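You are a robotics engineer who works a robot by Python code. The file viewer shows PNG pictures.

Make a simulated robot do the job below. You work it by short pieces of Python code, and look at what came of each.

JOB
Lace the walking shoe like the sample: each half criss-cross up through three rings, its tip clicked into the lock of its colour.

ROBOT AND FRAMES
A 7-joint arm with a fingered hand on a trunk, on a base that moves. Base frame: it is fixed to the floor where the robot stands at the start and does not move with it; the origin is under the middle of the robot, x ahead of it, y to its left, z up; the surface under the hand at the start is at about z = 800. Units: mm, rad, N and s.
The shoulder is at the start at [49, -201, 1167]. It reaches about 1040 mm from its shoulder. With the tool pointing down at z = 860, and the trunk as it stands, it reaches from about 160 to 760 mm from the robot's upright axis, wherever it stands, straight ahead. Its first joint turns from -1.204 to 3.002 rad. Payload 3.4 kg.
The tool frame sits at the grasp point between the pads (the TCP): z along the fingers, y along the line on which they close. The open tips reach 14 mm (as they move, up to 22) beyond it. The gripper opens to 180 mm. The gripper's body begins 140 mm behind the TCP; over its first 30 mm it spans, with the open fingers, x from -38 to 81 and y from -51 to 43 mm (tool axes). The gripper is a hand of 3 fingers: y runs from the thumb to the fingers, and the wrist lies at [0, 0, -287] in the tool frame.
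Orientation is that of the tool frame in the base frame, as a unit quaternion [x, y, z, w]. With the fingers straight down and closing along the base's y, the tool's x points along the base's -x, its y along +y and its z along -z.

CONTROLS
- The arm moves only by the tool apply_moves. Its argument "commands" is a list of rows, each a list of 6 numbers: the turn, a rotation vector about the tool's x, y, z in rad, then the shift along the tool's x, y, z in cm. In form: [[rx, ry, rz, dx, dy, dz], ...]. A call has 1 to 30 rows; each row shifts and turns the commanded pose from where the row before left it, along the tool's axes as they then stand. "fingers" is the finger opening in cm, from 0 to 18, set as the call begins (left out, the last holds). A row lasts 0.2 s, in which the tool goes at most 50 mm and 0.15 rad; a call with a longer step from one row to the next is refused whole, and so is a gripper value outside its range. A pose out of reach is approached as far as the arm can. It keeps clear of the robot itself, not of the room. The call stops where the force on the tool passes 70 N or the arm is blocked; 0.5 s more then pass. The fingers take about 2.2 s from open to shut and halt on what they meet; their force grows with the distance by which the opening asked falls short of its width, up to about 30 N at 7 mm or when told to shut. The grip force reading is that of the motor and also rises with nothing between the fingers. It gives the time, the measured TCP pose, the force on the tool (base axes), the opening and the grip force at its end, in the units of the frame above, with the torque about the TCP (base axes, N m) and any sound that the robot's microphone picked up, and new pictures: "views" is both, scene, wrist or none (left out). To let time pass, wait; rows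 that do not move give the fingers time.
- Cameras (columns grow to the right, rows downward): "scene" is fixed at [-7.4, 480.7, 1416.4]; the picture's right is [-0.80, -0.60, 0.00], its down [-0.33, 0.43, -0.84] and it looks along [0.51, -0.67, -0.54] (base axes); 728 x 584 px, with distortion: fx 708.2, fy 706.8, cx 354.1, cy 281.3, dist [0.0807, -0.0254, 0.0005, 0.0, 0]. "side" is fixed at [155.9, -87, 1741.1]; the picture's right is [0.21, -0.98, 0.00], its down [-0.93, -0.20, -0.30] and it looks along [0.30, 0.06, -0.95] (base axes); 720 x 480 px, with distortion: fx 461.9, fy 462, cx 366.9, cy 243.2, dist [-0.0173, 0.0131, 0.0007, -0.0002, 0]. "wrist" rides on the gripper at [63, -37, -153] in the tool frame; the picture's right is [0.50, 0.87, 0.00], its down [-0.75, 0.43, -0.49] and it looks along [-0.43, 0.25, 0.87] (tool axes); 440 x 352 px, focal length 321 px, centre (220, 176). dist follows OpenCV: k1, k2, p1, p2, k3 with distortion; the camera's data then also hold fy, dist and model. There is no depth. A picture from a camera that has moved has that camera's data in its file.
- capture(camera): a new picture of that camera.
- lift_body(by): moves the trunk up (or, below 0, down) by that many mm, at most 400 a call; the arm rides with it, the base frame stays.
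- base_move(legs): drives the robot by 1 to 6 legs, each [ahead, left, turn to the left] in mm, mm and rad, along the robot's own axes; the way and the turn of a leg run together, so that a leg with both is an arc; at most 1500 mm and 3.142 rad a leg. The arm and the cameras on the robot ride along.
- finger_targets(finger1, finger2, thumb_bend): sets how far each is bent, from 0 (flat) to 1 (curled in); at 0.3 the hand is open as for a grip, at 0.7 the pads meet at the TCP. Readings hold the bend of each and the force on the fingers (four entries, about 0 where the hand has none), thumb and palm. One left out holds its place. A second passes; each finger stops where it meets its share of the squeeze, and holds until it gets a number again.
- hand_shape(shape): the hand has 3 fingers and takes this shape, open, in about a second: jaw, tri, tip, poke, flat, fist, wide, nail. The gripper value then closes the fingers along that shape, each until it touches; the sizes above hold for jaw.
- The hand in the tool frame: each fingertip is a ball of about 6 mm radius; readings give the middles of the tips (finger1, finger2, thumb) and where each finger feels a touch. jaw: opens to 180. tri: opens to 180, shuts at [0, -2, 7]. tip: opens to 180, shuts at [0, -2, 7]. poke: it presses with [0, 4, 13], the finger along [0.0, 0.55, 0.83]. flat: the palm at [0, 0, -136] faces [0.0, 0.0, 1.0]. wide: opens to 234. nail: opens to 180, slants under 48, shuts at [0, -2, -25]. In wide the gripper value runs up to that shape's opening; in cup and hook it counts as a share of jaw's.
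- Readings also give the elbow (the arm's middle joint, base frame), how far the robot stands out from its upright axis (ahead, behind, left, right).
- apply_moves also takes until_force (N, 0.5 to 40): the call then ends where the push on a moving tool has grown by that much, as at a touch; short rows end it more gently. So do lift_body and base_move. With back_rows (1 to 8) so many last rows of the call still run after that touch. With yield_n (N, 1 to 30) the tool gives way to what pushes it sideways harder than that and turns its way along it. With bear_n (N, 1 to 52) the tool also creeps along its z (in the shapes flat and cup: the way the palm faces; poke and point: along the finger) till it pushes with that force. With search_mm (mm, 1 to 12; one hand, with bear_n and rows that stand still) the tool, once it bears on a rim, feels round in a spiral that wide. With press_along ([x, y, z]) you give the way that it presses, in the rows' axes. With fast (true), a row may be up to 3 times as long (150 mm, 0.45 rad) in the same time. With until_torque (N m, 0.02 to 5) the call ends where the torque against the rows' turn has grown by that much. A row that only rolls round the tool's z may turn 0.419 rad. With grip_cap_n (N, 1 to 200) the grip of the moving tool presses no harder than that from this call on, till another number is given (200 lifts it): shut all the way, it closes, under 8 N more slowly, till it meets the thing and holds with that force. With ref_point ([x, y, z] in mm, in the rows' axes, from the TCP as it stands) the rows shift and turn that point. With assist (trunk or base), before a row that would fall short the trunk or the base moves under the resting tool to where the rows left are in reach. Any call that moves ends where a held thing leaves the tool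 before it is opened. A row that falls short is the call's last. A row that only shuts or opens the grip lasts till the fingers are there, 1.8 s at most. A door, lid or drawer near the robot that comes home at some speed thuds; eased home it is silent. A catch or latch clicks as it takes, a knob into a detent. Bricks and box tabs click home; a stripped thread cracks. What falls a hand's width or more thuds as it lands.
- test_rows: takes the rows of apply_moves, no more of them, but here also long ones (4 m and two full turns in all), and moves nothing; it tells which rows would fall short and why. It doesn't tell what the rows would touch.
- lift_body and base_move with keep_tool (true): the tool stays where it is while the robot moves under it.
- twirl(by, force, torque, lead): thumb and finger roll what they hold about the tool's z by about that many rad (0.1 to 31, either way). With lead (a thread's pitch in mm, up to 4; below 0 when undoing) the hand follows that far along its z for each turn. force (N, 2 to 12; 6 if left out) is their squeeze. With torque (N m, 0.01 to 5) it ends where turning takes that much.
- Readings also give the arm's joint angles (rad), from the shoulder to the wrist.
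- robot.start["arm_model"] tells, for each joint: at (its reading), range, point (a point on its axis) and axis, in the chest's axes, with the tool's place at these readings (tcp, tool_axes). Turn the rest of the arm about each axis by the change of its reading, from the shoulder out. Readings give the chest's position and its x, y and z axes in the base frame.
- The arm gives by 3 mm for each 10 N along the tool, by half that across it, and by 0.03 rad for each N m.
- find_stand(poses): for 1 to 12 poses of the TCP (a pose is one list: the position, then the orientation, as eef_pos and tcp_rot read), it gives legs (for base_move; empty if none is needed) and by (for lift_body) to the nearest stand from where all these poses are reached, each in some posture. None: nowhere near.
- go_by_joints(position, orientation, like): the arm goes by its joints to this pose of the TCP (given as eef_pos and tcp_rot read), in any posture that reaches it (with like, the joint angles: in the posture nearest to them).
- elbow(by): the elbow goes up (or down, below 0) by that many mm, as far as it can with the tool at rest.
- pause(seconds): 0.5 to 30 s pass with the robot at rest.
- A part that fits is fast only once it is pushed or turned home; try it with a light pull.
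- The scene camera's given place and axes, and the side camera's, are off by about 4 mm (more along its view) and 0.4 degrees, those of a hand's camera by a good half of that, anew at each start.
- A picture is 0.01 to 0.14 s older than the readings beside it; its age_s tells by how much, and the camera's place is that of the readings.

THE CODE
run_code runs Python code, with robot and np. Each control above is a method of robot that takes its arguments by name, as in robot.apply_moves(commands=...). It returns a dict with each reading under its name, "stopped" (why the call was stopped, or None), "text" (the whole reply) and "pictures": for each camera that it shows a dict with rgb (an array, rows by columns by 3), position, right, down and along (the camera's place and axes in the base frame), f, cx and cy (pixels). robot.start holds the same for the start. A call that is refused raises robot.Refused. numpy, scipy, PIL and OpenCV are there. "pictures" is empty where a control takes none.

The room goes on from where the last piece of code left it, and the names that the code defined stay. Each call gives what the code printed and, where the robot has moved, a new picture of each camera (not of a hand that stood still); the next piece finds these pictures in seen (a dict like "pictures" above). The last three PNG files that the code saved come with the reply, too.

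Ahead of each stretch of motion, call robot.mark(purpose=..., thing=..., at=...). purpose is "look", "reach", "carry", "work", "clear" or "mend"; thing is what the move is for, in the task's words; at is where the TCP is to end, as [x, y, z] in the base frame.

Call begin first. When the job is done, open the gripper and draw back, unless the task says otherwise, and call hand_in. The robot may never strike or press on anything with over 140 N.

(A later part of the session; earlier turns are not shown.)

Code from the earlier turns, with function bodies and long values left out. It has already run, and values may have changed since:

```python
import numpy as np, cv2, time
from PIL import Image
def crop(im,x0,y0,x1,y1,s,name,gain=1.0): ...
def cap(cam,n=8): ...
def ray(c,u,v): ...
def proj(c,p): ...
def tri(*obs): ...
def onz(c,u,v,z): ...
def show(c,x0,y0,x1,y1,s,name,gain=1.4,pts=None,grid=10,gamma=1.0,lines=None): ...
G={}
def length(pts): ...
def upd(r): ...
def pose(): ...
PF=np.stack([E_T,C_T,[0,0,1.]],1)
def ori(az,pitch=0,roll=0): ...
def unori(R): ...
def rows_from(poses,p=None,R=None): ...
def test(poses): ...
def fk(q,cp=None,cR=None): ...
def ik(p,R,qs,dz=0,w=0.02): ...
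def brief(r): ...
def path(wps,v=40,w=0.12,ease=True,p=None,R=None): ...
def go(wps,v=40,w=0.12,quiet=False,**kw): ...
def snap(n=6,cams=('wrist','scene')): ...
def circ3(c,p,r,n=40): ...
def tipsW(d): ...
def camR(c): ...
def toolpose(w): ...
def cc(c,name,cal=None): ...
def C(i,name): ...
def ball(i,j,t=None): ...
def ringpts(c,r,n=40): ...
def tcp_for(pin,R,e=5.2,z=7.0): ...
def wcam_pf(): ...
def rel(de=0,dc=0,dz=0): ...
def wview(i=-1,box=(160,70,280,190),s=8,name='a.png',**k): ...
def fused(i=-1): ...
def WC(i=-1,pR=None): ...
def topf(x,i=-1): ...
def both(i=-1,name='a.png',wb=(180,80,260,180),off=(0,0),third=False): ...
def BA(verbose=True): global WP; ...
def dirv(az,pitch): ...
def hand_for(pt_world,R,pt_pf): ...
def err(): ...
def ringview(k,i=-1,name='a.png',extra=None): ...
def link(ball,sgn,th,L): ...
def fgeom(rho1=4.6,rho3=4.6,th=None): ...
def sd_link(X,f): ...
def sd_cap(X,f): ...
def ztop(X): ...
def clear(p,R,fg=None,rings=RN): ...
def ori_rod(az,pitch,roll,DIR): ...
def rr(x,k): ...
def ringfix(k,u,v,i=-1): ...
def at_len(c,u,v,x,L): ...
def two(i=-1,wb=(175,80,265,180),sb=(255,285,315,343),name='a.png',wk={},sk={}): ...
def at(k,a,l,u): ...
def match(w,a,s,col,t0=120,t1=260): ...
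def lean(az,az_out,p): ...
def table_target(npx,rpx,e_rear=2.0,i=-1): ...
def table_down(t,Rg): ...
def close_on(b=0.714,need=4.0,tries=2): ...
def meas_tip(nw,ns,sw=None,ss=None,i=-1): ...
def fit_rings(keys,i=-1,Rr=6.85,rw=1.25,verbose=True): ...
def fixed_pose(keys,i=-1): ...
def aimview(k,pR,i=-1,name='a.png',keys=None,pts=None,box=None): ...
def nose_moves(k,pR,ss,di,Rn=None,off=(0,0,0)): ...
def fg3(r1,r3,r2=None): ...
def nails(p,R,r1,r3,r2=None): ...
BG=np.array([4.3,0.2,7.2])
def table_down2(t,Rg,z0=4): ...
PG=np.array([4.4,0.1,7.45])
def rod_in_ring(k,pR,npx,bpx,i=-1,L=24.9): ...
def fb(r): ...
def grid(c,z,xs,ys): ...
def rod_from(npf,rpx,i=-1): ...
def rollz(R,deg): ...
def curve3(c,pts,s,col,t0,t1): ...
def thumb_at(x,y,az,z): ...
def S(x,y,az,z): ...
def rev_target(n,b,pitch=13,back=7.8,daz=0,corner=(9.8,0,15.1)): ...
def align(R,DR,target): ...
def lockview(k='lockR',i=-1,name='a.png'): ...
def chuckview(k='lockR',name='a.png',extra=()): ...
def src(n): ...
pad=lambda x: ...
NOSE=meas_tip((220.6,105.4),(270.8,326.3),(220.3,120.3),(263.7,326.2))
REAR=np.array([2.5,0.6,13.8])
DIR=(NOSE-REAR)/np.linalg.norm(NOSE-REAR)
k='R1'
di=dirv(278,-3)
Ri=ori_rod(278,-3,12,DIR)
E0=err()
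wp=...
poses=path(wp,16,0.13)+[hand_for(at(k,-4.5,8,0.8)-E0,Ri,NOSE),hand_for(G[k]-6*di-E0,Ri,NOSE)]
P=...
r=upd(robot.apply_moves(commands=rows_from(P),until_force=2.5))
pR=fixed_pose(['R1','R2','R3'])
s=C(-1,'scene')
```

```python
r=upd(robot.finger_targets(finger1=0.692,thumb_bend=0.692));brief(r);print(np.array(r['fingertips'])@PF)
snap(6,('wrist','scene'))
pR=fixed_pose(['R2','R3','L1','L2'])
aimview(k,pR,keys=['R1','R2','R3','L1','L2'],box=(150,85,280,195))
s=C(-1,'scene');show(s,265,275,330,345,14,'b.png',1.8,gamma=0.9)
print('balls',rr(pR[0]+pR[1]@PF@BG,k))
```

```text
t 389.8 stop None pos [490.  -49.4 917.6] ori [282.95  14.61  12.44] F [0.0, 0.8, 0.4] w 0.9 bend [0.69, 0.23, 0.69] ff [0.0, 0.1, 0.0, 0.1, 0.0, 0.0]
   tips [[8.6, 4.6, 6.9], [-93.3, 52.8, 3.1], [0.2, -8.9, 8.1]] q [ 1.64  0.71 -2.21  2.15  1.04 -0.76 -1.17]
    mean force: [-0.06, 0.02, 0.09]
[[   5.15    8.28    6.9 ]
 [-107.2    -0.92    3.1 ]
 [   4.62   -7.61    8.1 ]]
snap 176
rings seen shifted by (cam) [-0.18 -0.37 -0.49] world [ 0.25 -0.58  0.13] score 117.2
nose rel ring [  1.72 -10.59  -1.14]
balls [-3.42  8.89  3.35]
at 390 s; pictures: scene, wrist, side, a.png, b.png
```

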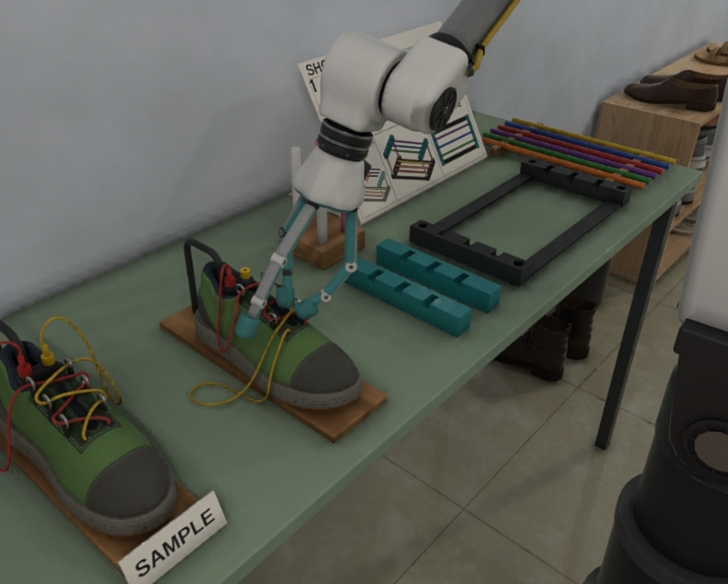

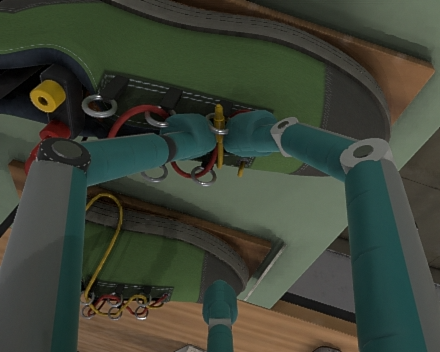

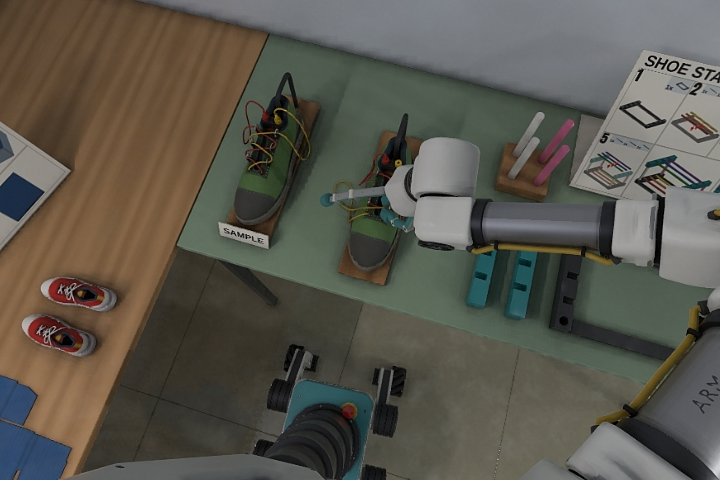

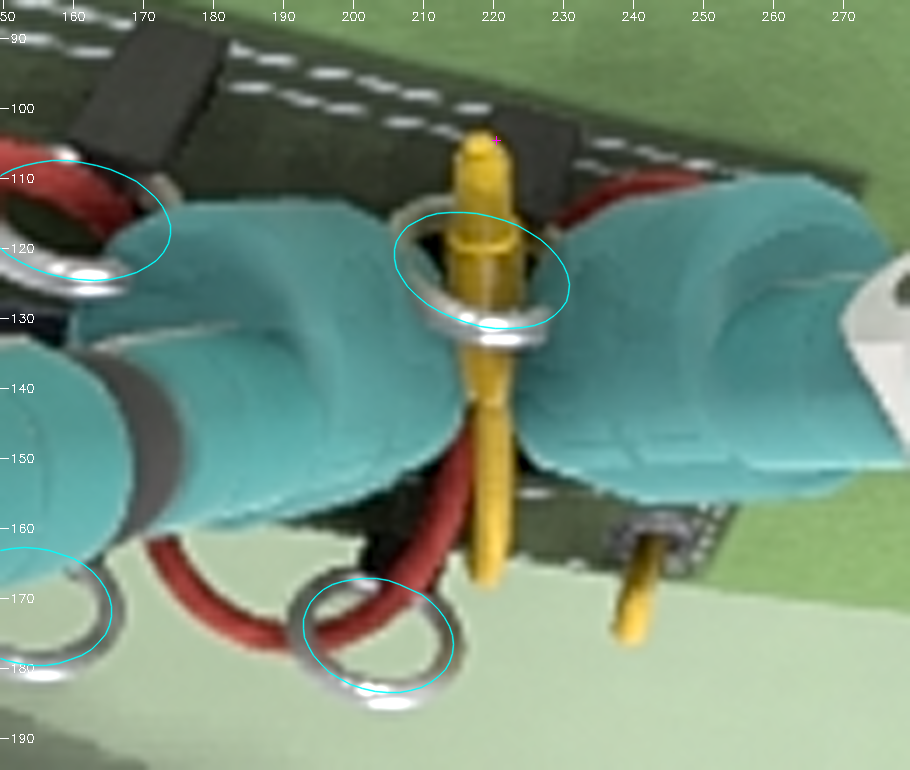

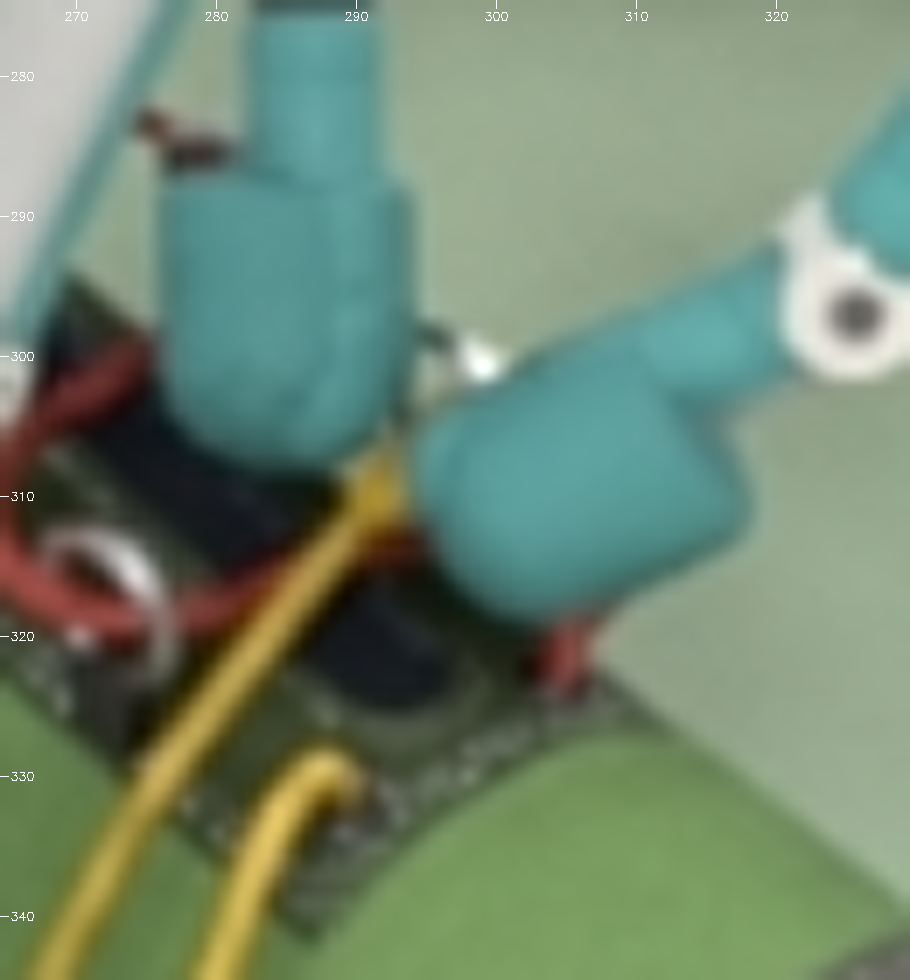

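```python
w=WC(-1,pR);s=C(-1,'scene')
x,e=tri((w,219.3,142.3),(s,290.4,311.5));print('rear',rr(x,k),e)
for y in at_len(w,218,103.3,x,24.8): print('nose',rr(y,k))
for uv in ((219.8,150),(219.5,158),(219,165)):
    y,sc,q=match(w,uv,s,'y',160,215);print(uv,rr(y,k),round(float(sc)),q)
print(ztop(np.array([at(k,a_,l_,0) for a_,l_ in ((-3,17),(4,17),(-10,17),(5,8),(-9,8),(-4,21))]))-G[k][2])
W=[((-4.0,13,3.8),283,11),((-4.6,17,3.0),283,6),((-4.8,18,0.5),283,1),((-4.6,17.3,-1.4),282,-2)]
W2=[((-3.8,14.6,-1.4),281,-3),((-3.0,12.2,-1.3),280,-4),((-2.2,10.3,-1.3),279,-4),((-1.6,9.0,-1.2),278,-4),((-1.2,8.0,-1.2),277,-4),((-1.0,7.3,-1.2),277,-4)]
for o,a_,pi_ in W+W2:
    p_,R_=hand_for(at(k,*o),ori(a_,pi_,13),BG)
    print(o,[v[0] for v in clear(p_,R_,fg=fg3(8,8,107),rings=['R1','R2','L1']).values()],nails(p_,R_,8,8))
```

```text
rear [-3.59 14.87 -2.88] [0.1, 0.1]
nose [  4.53   4.17 -23.72]
nose [ 3.25 -8.94 -4.04]
(219.8, 150) [-5.08 22.43 -5.16] 47 [286.86 316.01]
(219.5, 158) [-6.4  30.41 -7.06] 52 [283.02 320.47]
(219, 165) [ -7.54  42.13 -13.19] 53 [277.   329.01]
[ -8.75  -6.66 -11.09  -8.74 -13.11  -8.85]
(-4.0, 13, 3.8) [3.8, 7.0, 19.6, 6.4] [array([6. , 7.2]), array([5.5, 4.6])]
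(-4.6, 17, 3.0) [7.2, 10.9, 15.4, 5.5] [array([4.6, 5.8]), array([4.6, 3.5])]
(-4.8, 18, 0.5) [7.9, 12.4, 14.5, 3.0] [array([2.3, 2.8]), array([1.8, 1.2])]
(-4.6, 17.3, -1.4) [7.4, 12.0, 15.4, 1.2] [array([0.8, 0.6]), array([-0.6, -0.4])]
(-3.8, 14.6, -1.4) [5.0, 9.8, 18.0, 1.2] [array([1.4, 0.6]), array([-1.1,  0.1])]
(-3.0, 12.2, -1.3) [2.8, 7.9, 20.3, 1.3] [array([2.3, 0.7]), array([-1.2,  0.8])]
(-2.2, 10.3, -1.3) [1.0, 6.0, 22.3, 1.5] [array([2.9, 0.9]), array([-1.2,  1.4])]
(-1.6, 9.0, -1.2) [-0.2, 4.8, 23.7, 1.7] [array([3.5, 1.1]), array([-1.1,  1.9])]
(-1.2, 8.0, -1.2) [-1.1, 3.9, 24.8, 1.9] [array([3.9, 1.2]), array([-1. ,  2.4])]
(-1.0, 7.3, -1.2) [-1.8, 3.4, 25.4, 2.0] [array([4.3, 1.4]), array([-0.9,  2.7])]
at 390 s; pictures: none, as the robot has not moved
```

```python
E0=pR[0]-pose()[0]
W=[((-4.0,13,3.9),283,11,13),((-4.6,17.3,3.2),283,6.5,14),((-5.0,19,1.0),283,2,15),((-4.8,18.4,-0.8),282,-1.5,15)]
W2=[((-4.0,15.8,-1.0),281,-3,15),((-3.3,13.4,-1.0),280,-4,15),((-2.6,11.4,-1.0),279,-4,15),((-2.0,9.9,-1.0),278,-4,15),((-1.6,8.8,-1.0),277,-4,15),((-1.3,8.0,-1.0),277,-4,15),((-1.1,7.4,-1.0),277,-4,15)]
wp=[hand_for(at(k,*o)-E0,ori(a_,pi_,ro),BG) for o,a_,pi_,ro in W]
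wq=[hand_for(at(k,*o)-E0,ori(a_,pi_,ro),BG) for o,a_,pi_,ro in W2]
robot.mark(purpose='work',thing='yellow tip through the first right ring',at=[float(x) for x in wq[-1][0]])
r=upd(robot.apply_moves(commands=rows_from(wp+wq),until_force=2.0));brief(r)
snap(6,('wrist','scene'))
pR=fixed_pose(['R2','R3','L1','L2'])
aimview(k,pR,keys=['R1','R2','R3','L1','L2'],box=(150,75,280,215))
s=C(-1,'scene');show(s,265,275,330,345,14,'b.png',1.8,gamma=0.9)
print('balls',rr(pR[0]+pR[1]@PF@BG,k))
```

```text
t 393.2 stop stopped in row 11: the force on the tool changed by as much as was asked; the commanded pose now lies on the row's line, as far along as the tool got pos [492.2 -46.5 913.7] ori [276.65  -3.69  14.71] F [-1.5, 2.4, 0.0] w 0.0 bend [0.69, 0.23, 0.69] ff [3.1, 0.0, 0.0, 0.0, 0.2, 0.0]
   tips [[6.7, 4.6, 8.3], [-93.3, 52.8, 3.1], [-0.5, -8.8, 6.8]] q [ 1.64  0.48 -2.22  2.15  0.96 -1.13 -0.86]
    touch: [[13.6, 0.8, 5.9], -, -] | joints allow a turn about the tool's z of: [5.411, -2.269] | stopped in row 11: the force on the tool changed by as much as was asked; the commanded pose now lies on the row's line, as far along as the tool got
snap 177
rings seen shifted by (cam) [-0.71 -0.03  0.62] world [ 0.79  0.34 -0.37] score 123.0
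nose rel ring [  1.43 -11.97   1.95]
balls [-1.58  8.34 -0.06]
at 393 s; pictures: scene, wrist, side, a.png, b.png
```

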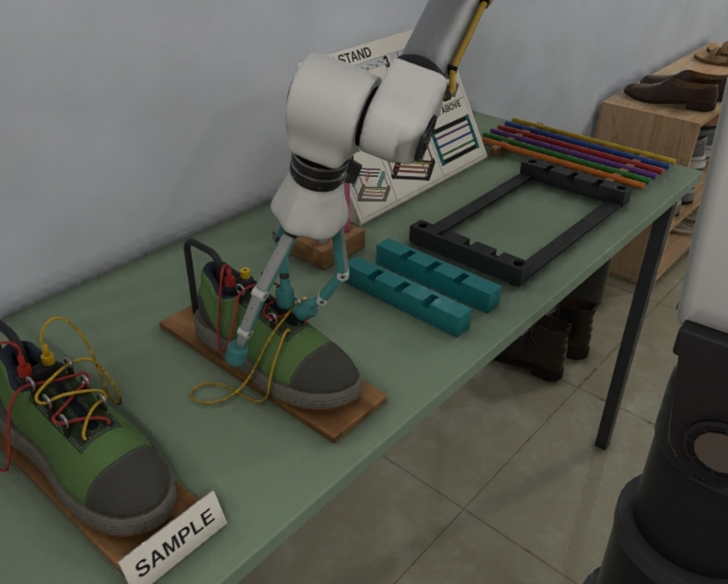

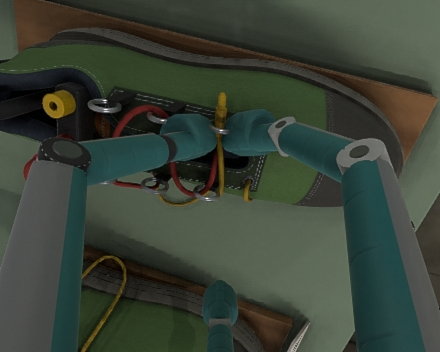

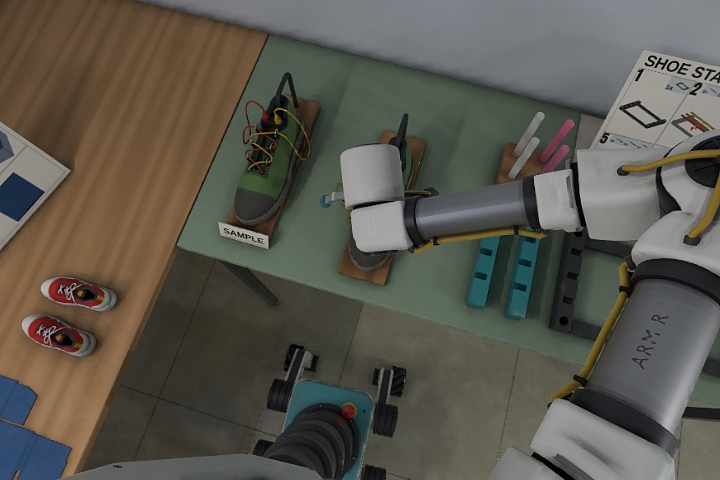

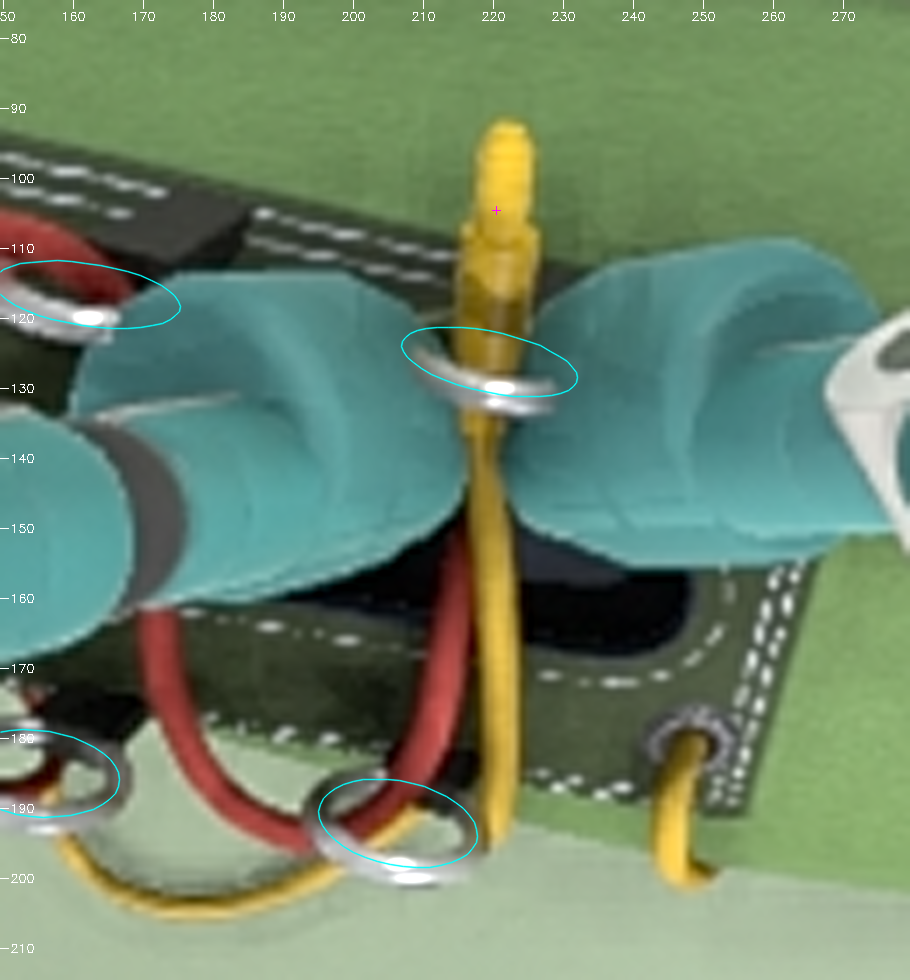

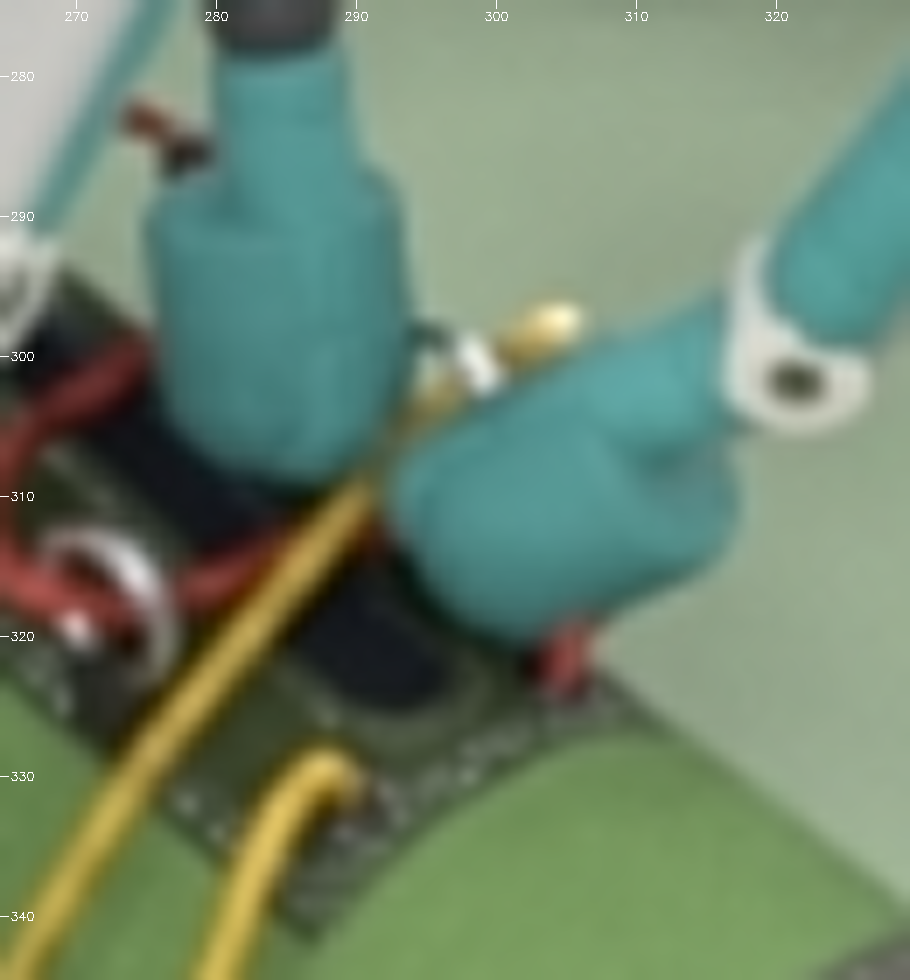

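```python
w=WC(-1,pR);s=C(-1,'scene')
n,e=tri((w,221.8,91.9),(s,305.9,297.0));print('nose',rr(n,k),e)
E0=pR[0]-pose()[0];Rq=pose()[1];Rh=ori(277,3,15)
wp=[hand_for(at(k,-2.0,10.2,4)-E0,Rq,BG),hand_for(at(k,-2.2,10.5,16)-E0,Rq,BG),hand_for(at(k,-0.5,0,20)-E0,Rh,BG),hand_for(at(k,1,-11,15)-E0,Rh,BG)]
poses=path(wp,9,0.08)
for p_,R_ in poses: print([v[0] for v in clear(p_+E0,R_,fg=fg3(8.8,8.8,107),rings=['R1','R2','L1']).values()])
robot.mark(purpose='reach',thing='yellow tip outside the first right ring',at=[float(x) for x in wp[-1][0]])
r=upd(robot.apply_moves(commands=rows_from(poses),grip_cap_n=3));brief(r)
r=upd(robot.finger_targets(finger1=0.678,thumb_bend=0.678));brief(r)
snap(6,('wrist','scene'))
pR=fixed_pose(['R1','R2','R3','L1','L2','L3'])
w=WC(-1,pR);u,v=proj(w,G[k])
a=show(w,u-45,v-50,u+45,v+35,10,None,2.2,gamma=0.85,lines=[proj(w,ringpts(G[j],6.85)) for j in ('R1','R2','R3')],grid=5)
s=C(-1,'scene');b=show(s,283,286,317,320,25,None,1.8,gamma=0.85,lines=[proj(s,ringpts(G[k],6.85))],grid=5)
h=min(len(a),len(b));Image.fromarray(np.hstack([a[:h],b[:h]])).save('a.png')
```

```text
nose [  2.08 -18.18  -0.05] [0.4, 0.4]
[1.3, 7.9, 23.0, 6.5]
[4.0, 12.2, 23.9, 14.4]
[5.1, 12.7, 28.9, 19.9]
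[5.7, 11.5, 36.3, 23.7]
[5.6, 10.1, 42.5, 23.3]
[7.3, 10.8, 45.8, 23.4]
t 394.2 stop stopped in row 2: the held thing left the tool; the commanded pose is now the measured one pos [490.9 -46.5 914.2] ori [276.64  -3.74  14.86] F [0.4, 1.4, 1.0] w 0.0 bend [0.7, 0.23, 0.69] ff [2.0, 0.0, 0.0, 0.0, 0.1, 0.0]
   tips [[6.9, 3.6, 5.7], [-93.3, 52.8, 3.1], [-0.5, -8.8, 6.8]] q [ 1.64  0.48 -2.21  2.15  0.96 -1.13 -0.86]
    touch: [[11.7, 0.6, 7.0], -, -] | joints allow a turn about the tool's z of: [5.411, -2.269] | stopped in row 2: the held thing left the tool; the commanded pose is now the measured one
t 395.7 stop None pos [491.1 -46.  914.4] ori [276.64  -3.74  14.86] F [0.2, 1.0, -0.1] w 4.8 bend [0.69, 0.23, 0.68] ff [1.7, 0.0, 0.0, 0.0, 0.0, 0.0]
   tips [[8.2, 5.1, 5.0], [-93.3, 52.8, 3.1], [-0.2, -12.8, 8.2]] q [ 1.64  0.48 -2.21  2.15  0.96 -1.13 -0.86]
    mean force: [-0.35, 1.09, 0.4] | touch: [[12.9, 1.5, 7.5], -, -]
snap 178
rings seen shifted by (cam) [-0.39  0.41 -0.52] world [0.19 0.17 0.73] score 137.0
at 396 s; pictures: scene, wrist, side, a.png
```

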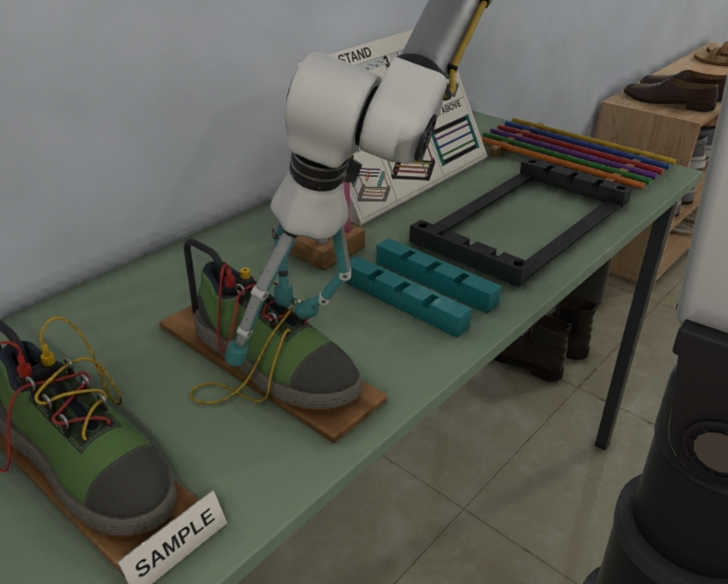

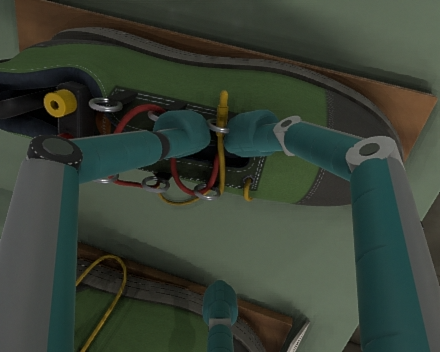

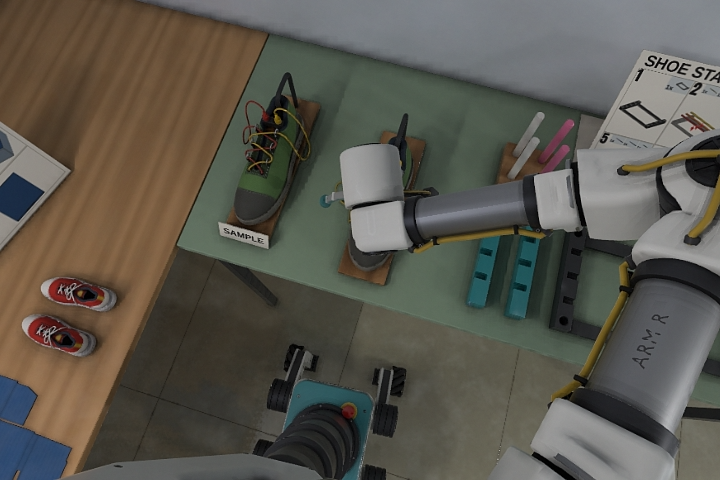

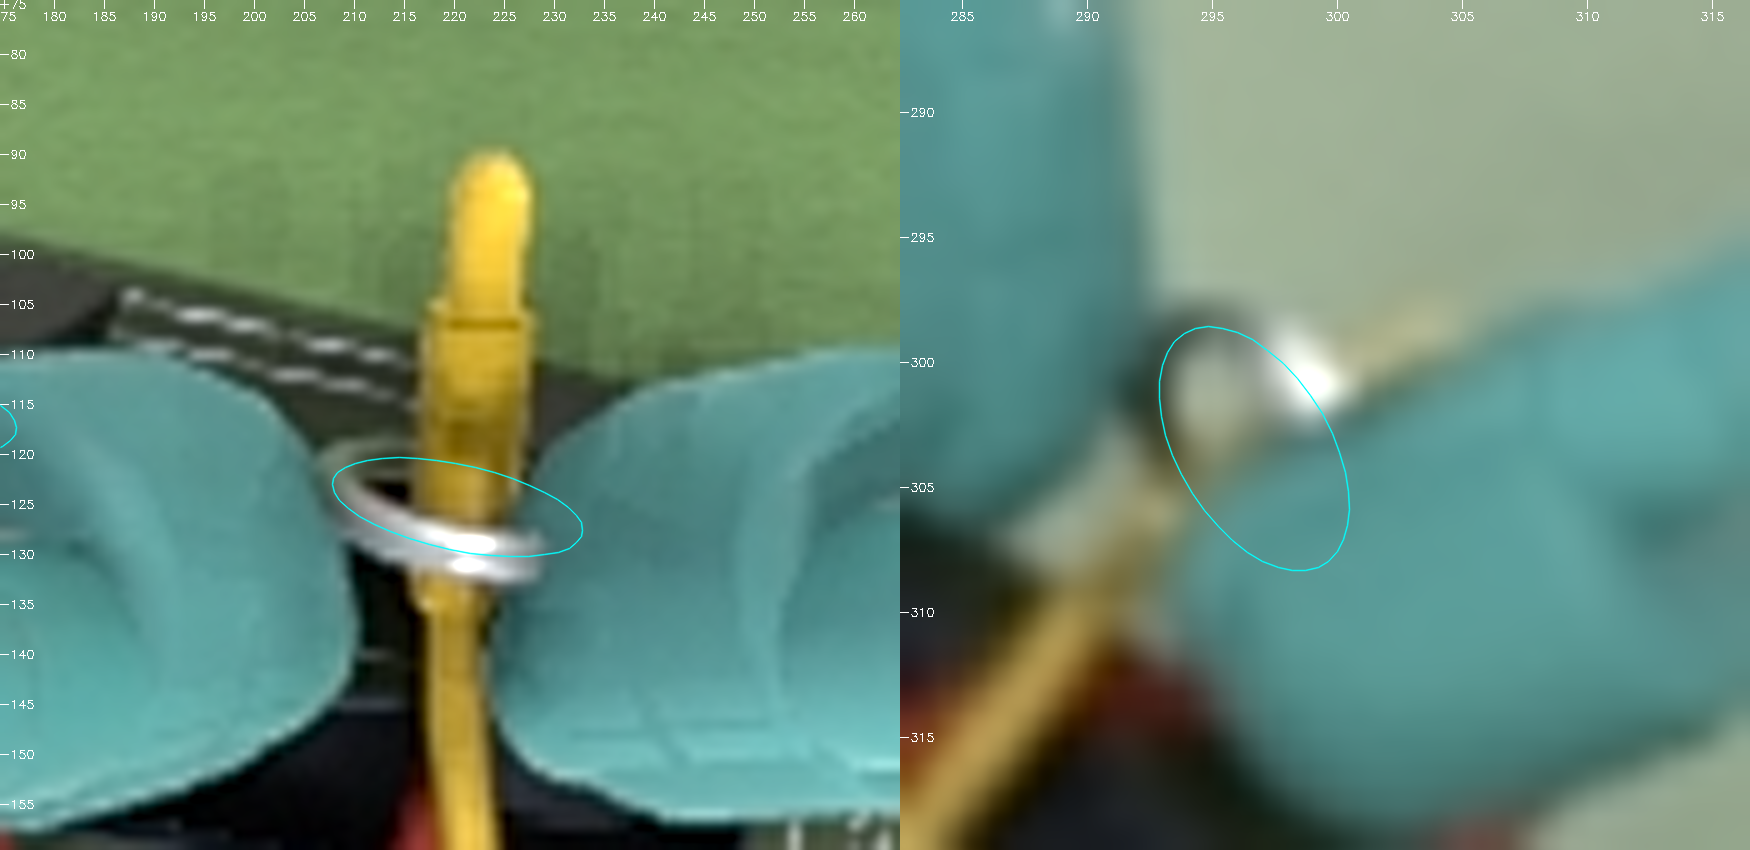

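```python
E0=pR[0]-pose()[0];Rq=pose()[1];Rh=ori(275,3,15)
first=[hand_for(at(k,-2.4,11.5,1.0)-E0,Rq,BG),hand_for(at(k,-2.6,12.5,5)-E0,Rq,BG)]
wp=[hand_for(at(k,-2.4,11.5,17)-E0,Rq,BG),hand_for(at(k,-0.5,0,21)-E0,Rh,BG),hand_for(at(k,1,-11,15)-E0,Rh,BG)]
poses=first+path(wp,9,0.08,p=first[-1][0],R=Rq)
print([[v[0] for v in clear(p_+E0,R_,fg=fg3(12,12,107),rings=['R1','R2']).values()][:2] for p_,R_ in poses])
r=upd(robot.apply_moves(commands=rows_from(poses),grip_cap_n=3));brief(r)
snap(8,('wrist','scene'))
pR=fixed_pose(['R1','R2','R3','L1','L2','L3'])
def outview(k,pR,sb,name='a.png',pts=None):
    w=WC(-1,pR);u,v=proj(w,G[k]);s=C(-1,'scene')
    a=show(w,u-45,v-55,u+45,v+30,10,None,2.2,gamma=0.85,lines=[proj(w,ringpts(G[k],6.85))],grid=5,pts=None if pts is None else proj(w,pts))
    b=show(s,*sb,850/(sb[3]-sb[1]),None,1.8,gamma=0.85,lines=[proj(s,ringpts(G[k],6.85))],grid=5,pts=None if pts is None else proj(s,pts))
    h=min(len(a),len(b));Image.fromarray(np.hstack([a[:h],b[:h]])).save(name)
outview(k,pR,(283,286,317,320))
```

```text
[[1.9, 5.9], [3.0, 8.5], [3.5, 9.9], [6.8, 12.9], [6.0, 10.5], [7.1, 9.5], [7.5, 8.8], [9.0, 9.7]]
t 397.9 stop None pos [493.6 -67.1 928.4] ori [274.71   3.34  15.01] F [-1.2, -1.0, 0.4] w 7.3 bend [0.67, 0.23, 0.68] ff [0.0, 0.1, 0.0, 0.1, 0.0, 0.0]
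   tips [[12.5, 6.5, 8.5], [-93.3, 52.8, 3.1], [-0.2, -12.8, 8.2]] q [ 1.64  0.63 -2.2   2.21  0.94 -1.04 -0.9 ]
    joints allow a turn about the tool's z of: [5.585, -2.269]
snap 179
rings seen shifted by (cam) [-0.83 -0.24  0.69] world [ 0.97  0.24 -0.48] score 108.5
at 398 s; pictures: scene, wrist, side, a.png
```

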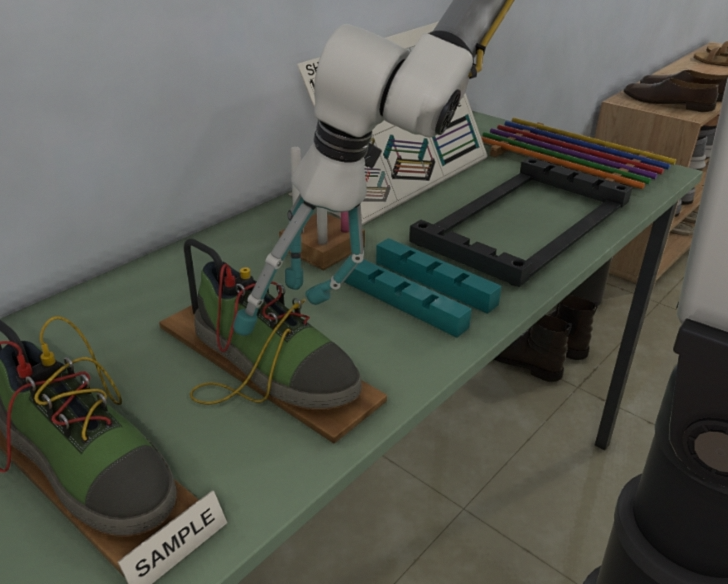

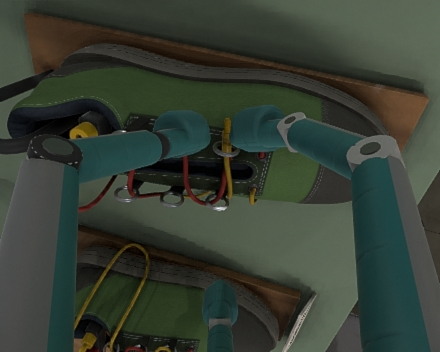

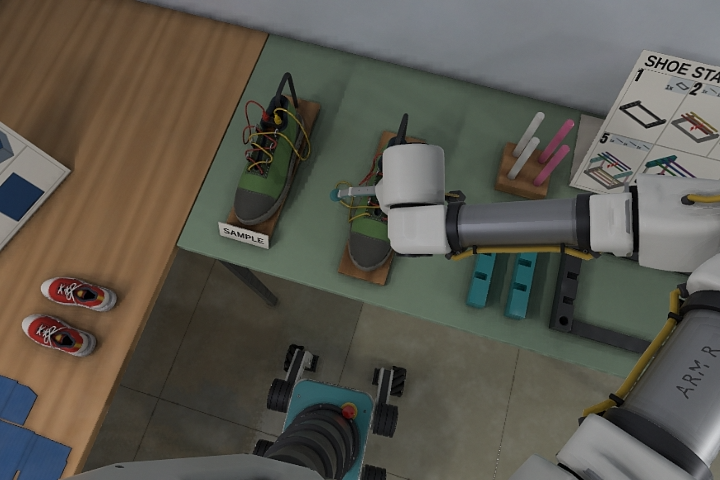

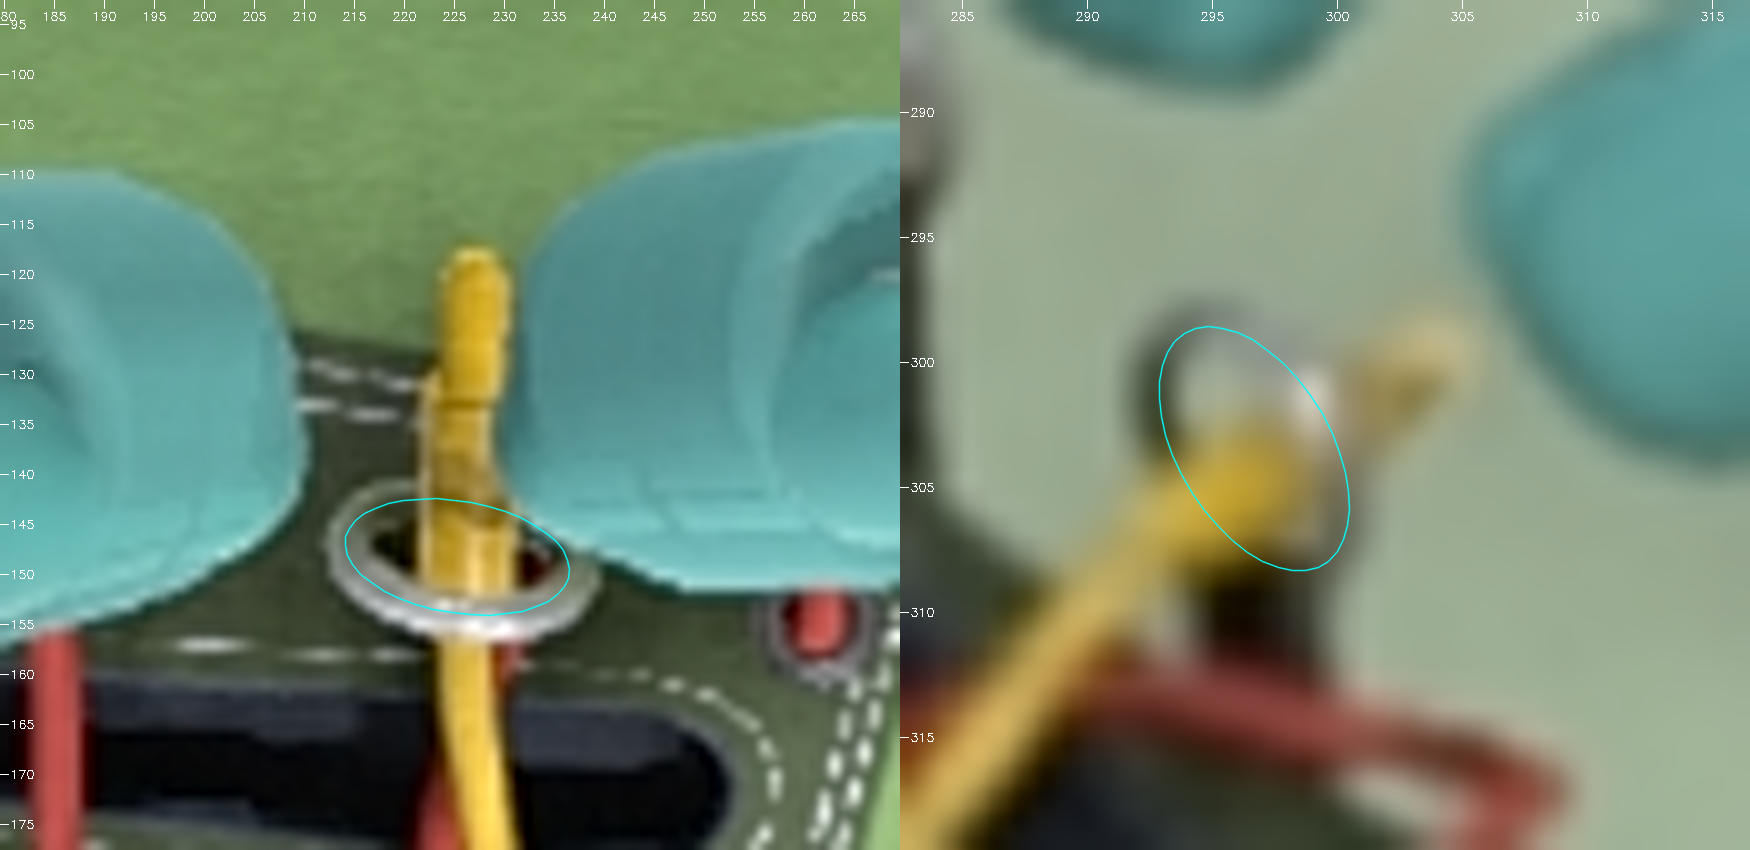

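```python
w=WC(-1,pR);s=C(-1,'scene')
n,e=tri((w,227.3,117.5),(s,305.2,298.6));print('nose',rr(n,k),e)
b,e=tri((w,225.8,155.5),(s,293.8,306.9));print('rear',rr(b,k),e,np.linalg.norm(n-b))
n2,b2,d2=rod_in_ring(k,pR,(227.3,117.5),(225.8,155.5))
dr=(n-b)/np.linalg.norm(n-b);azr=np.degrees(np.arctan2(dr[1],dr[0]))%360;print(azr,np.degrees(np.arcsin(dr[2])))
gp=n-5.2*dr;print('grip',rr(gp,k))
for ro in (8,15):
    Rh=ori(azr,2,ro)
    p_,R_=hand_for(gp,Rh,PG);print(ro,[{j:v[0] for j,v in clear(p_,R_,fg=fg3(x,x,107),rings=['R1','R2','L1']).items()} for x in (12.5,8)],np.round(rr(p_+R_@PF@np.array([-107,0,3.]),'L1')))
# compare with the stable nose pinch at the second right ring
ims=[show(C(i,'wrist'),195,105,250,175,8,None,2.6,gamma=0.75,grid=5) for i in (73,75,76,77)]
Image.fromarray(np.hstack(ims)).save('a.png')
```

```text
nose [  2.49 -18.14  -3.02] [0.3, 0.3]
rear [-0.82  6.03 -1.77] [0.1, 0.1] 24.42940724055634
n [  2.25 -18.25  -3.24] b [-0.66  6.47 -2.43] az 272.7247425871486 down 1.8686278121340583 cost 3.8220687549808216e-19
273.79413076288904 -2.948630807464503
grip [  1.79 -12.99  -2.76]
8 [{'R1': 7.2, 'R2': 9.4, 'L1': 48.2, 'top': 9.9}, {'R1': 4.4, 'R2': 9.5, 'L1': 46.2, 'top': 9.3}] [-14.  55.   6.]
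15 [{'R1': 7.1, 'R2': 9.8, 'L1': 48.2, 'top': 11.0}, {'R1': 4.4, 'R2': 10.3, 'L1': 46.3, 'top': 10.1}] [-14.  55.   5.]
at 398 s; pictures: a.png
```

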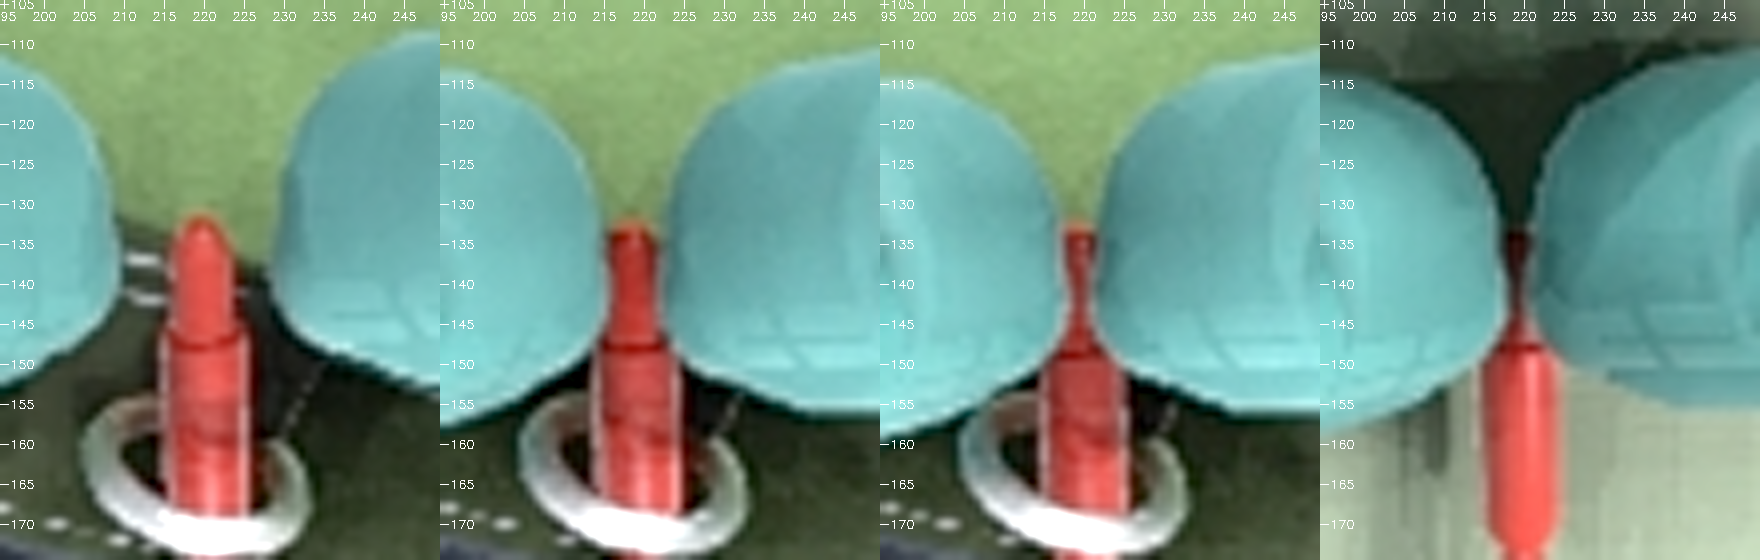

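```python
Rh=ori(273.3,3,15);E0=pR[0]-pose()[0]
tg=hand_for(gp-E0,Rh,PG)
wp=[(tg[0]+Rh@PF@np.array([0,0,-9.]),Rh),tg]
robot.mark(purpose='reach',thing='yellow tip outside the first right ring',at=[float(x) for x in tg[0]])
r=go(wp,v=6,until_force=2.5)
snap(8,('wrist','scene'))
pR=fixed_pose(['R1','R2','R3','L1','L2','L3'])
outview(k,pR,(283,286,317,320),pts=np.array([n,gp,pR[0]+pR[1]@PF@PG]))
print('grip pt in pinch frame',(gp-pR[0])@pR[1]@PF,'nose',(n-pR[0])@pR[1]@PF, 'by fused pose',topf(gp))
```

```text
t 399.5 stop None pos [493.5 -67.4 912. ] ori [273.66   2.91  15.14] F [-0.2, 0.5, -0.3] w 7.3 bend [0.67, 0.23, 0.68] ff [0.1, 0.0, 0.0, 0.0, 0.0, 0.0]
   tips [[12.5, 6.5, 8.5], [-93.3, 52.8, 3.1], [-0.2, -12.8, 8.2]] q [ 1.61  0.62 -2.21  2.19  0.89 -1.04 -0.87]
    joints allow a turn about the tool's z of: [5.411, -2.269]
snap 180
rings seen shifted by (cam) [-0.86  0.6  -0.23] world [0.67 0.42 0.73] score 127.0
grip pt in pinch frame [5.34 0.02 7.45] nose [10.54  0.01  7.47] by fused pose [5.75 0.88 7.95]
at 400 s; pictures: scene, wrist, side, a.png
```

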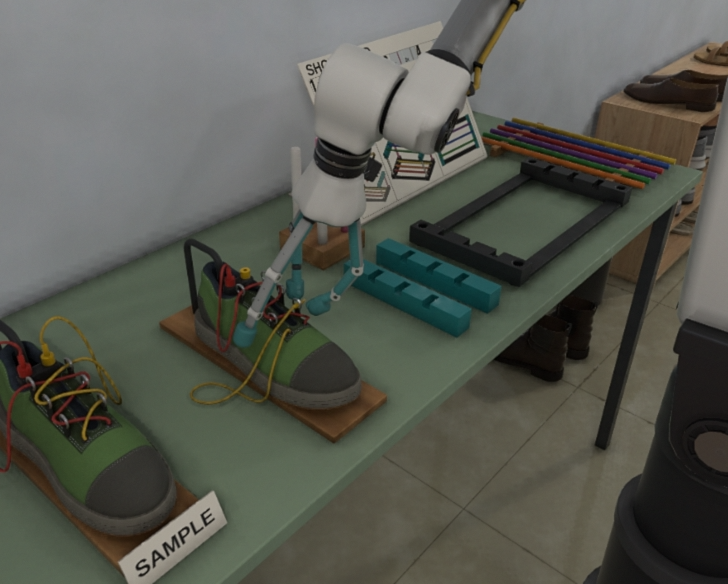

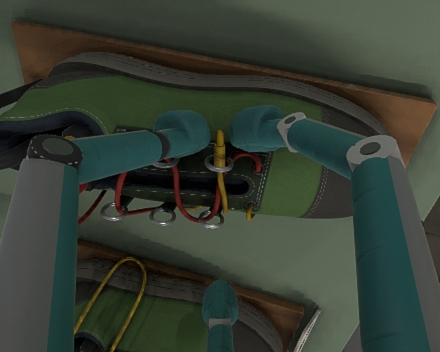

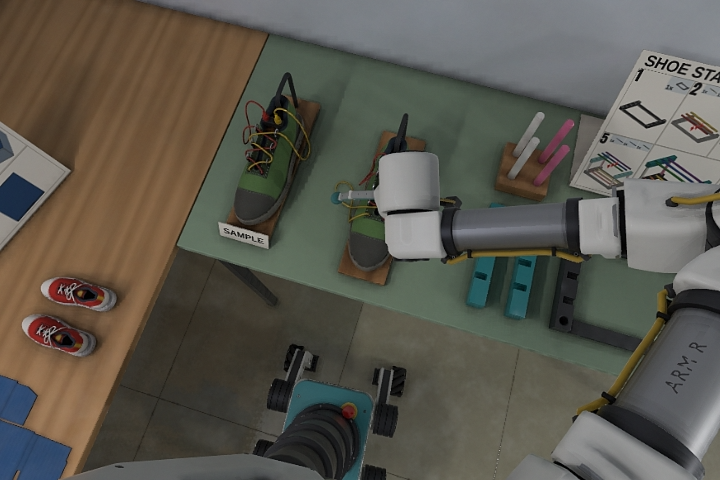

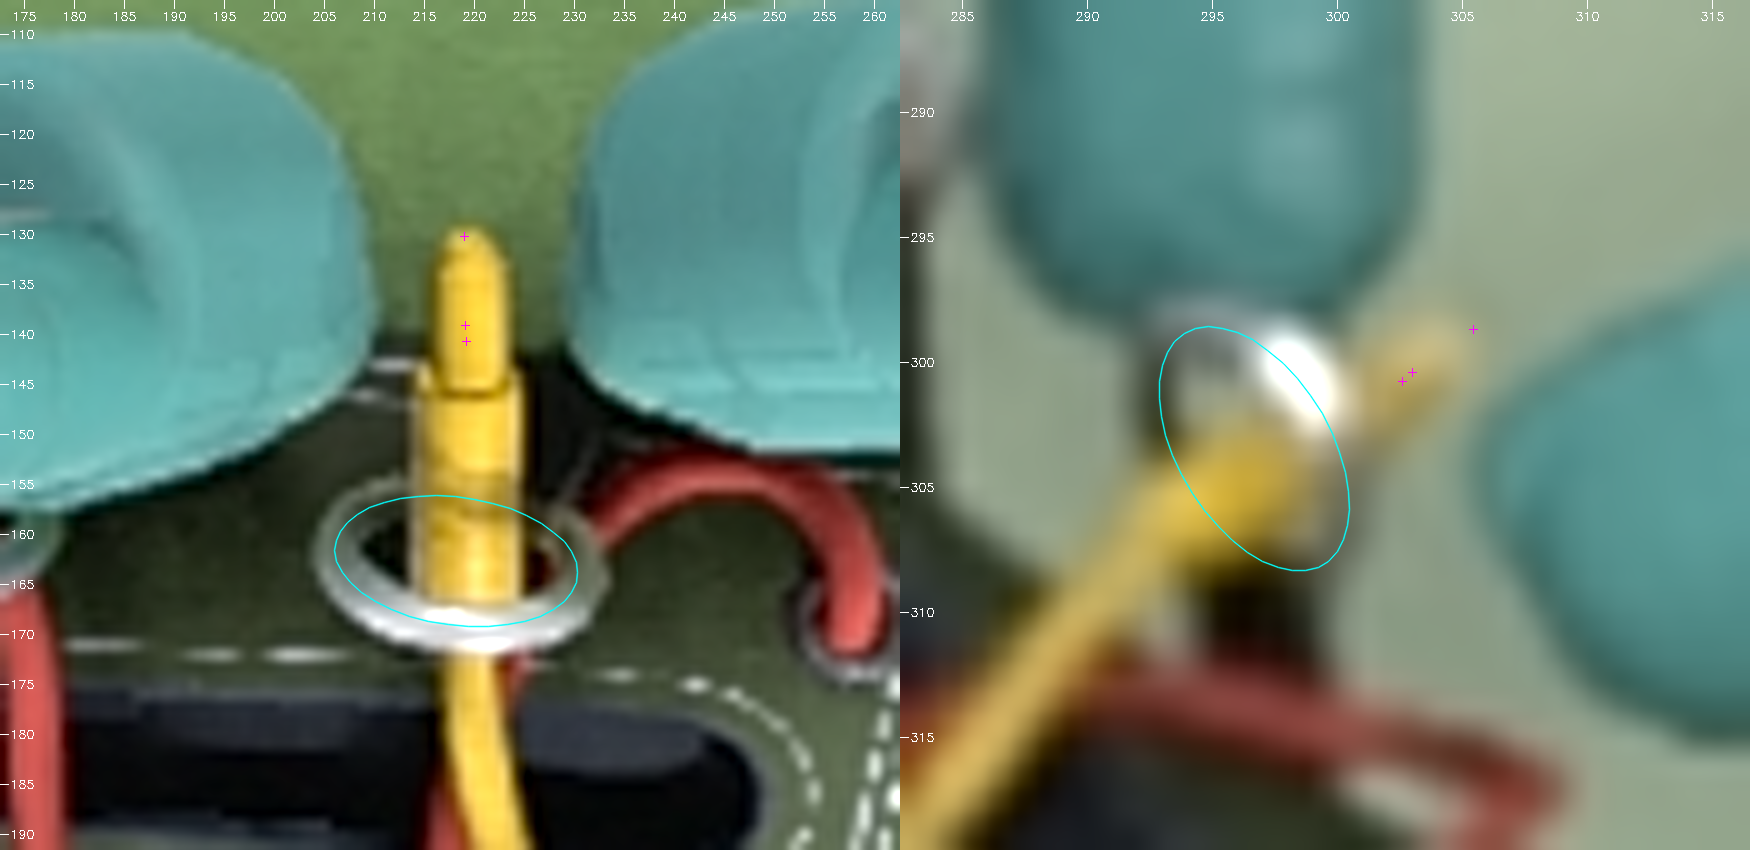

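```python
r=upd(robot.finger_targets(finger1=0.700,thumb_bend=0.700));brief(r)
if min(r['finger forces'][0],r['finger forces'][4])<1.3:
    r=upd(robot.finger_targets(finger1=0.702,thumb_bend=0.702));brief(r)
print(np.array(r['fingertips'])@PF)
snap(6,('wrist','scene'))
ims=[show(C(i,'wrist'),195,105,250,175,10,None,2.6,gamma=0.75,grid=5) for i in (76,-1)]
Image.fromarray(np.hstack(ims)).save('a.png')
```

```text
t 400.9 stop None pos [493.8 -67.7 912. ] ori [273.66   2.91  15.14] F [-0.3, 0.2, 0.3] w 0.0 bend [0.69, 0.23, 0.7] ff [1.9, 0.1, 0.1, 0.0, 2.0, 0.1]
   tips [[6.9, 5.1, 7.9], [-93.3, 52.8, 3.1], [-0.2, -6.6, 7.7]] q [ 1.61  0.62 -2.21  2.19  0.89 -1.04 -0.87]
    mean force: [0.06, 0.13, -0.07] | touch: [[3.5, -0.3, 8.3], -, [2.0, -2.4, 8.5]]
[[   3.43    7.87    7.9 ]
 [-107.2    -0.92    3.1 ]
 [   3.13   -5.82    7.7 ]]
snap 181
at 401 s; pictures: scene, wrist, side, a.png
```

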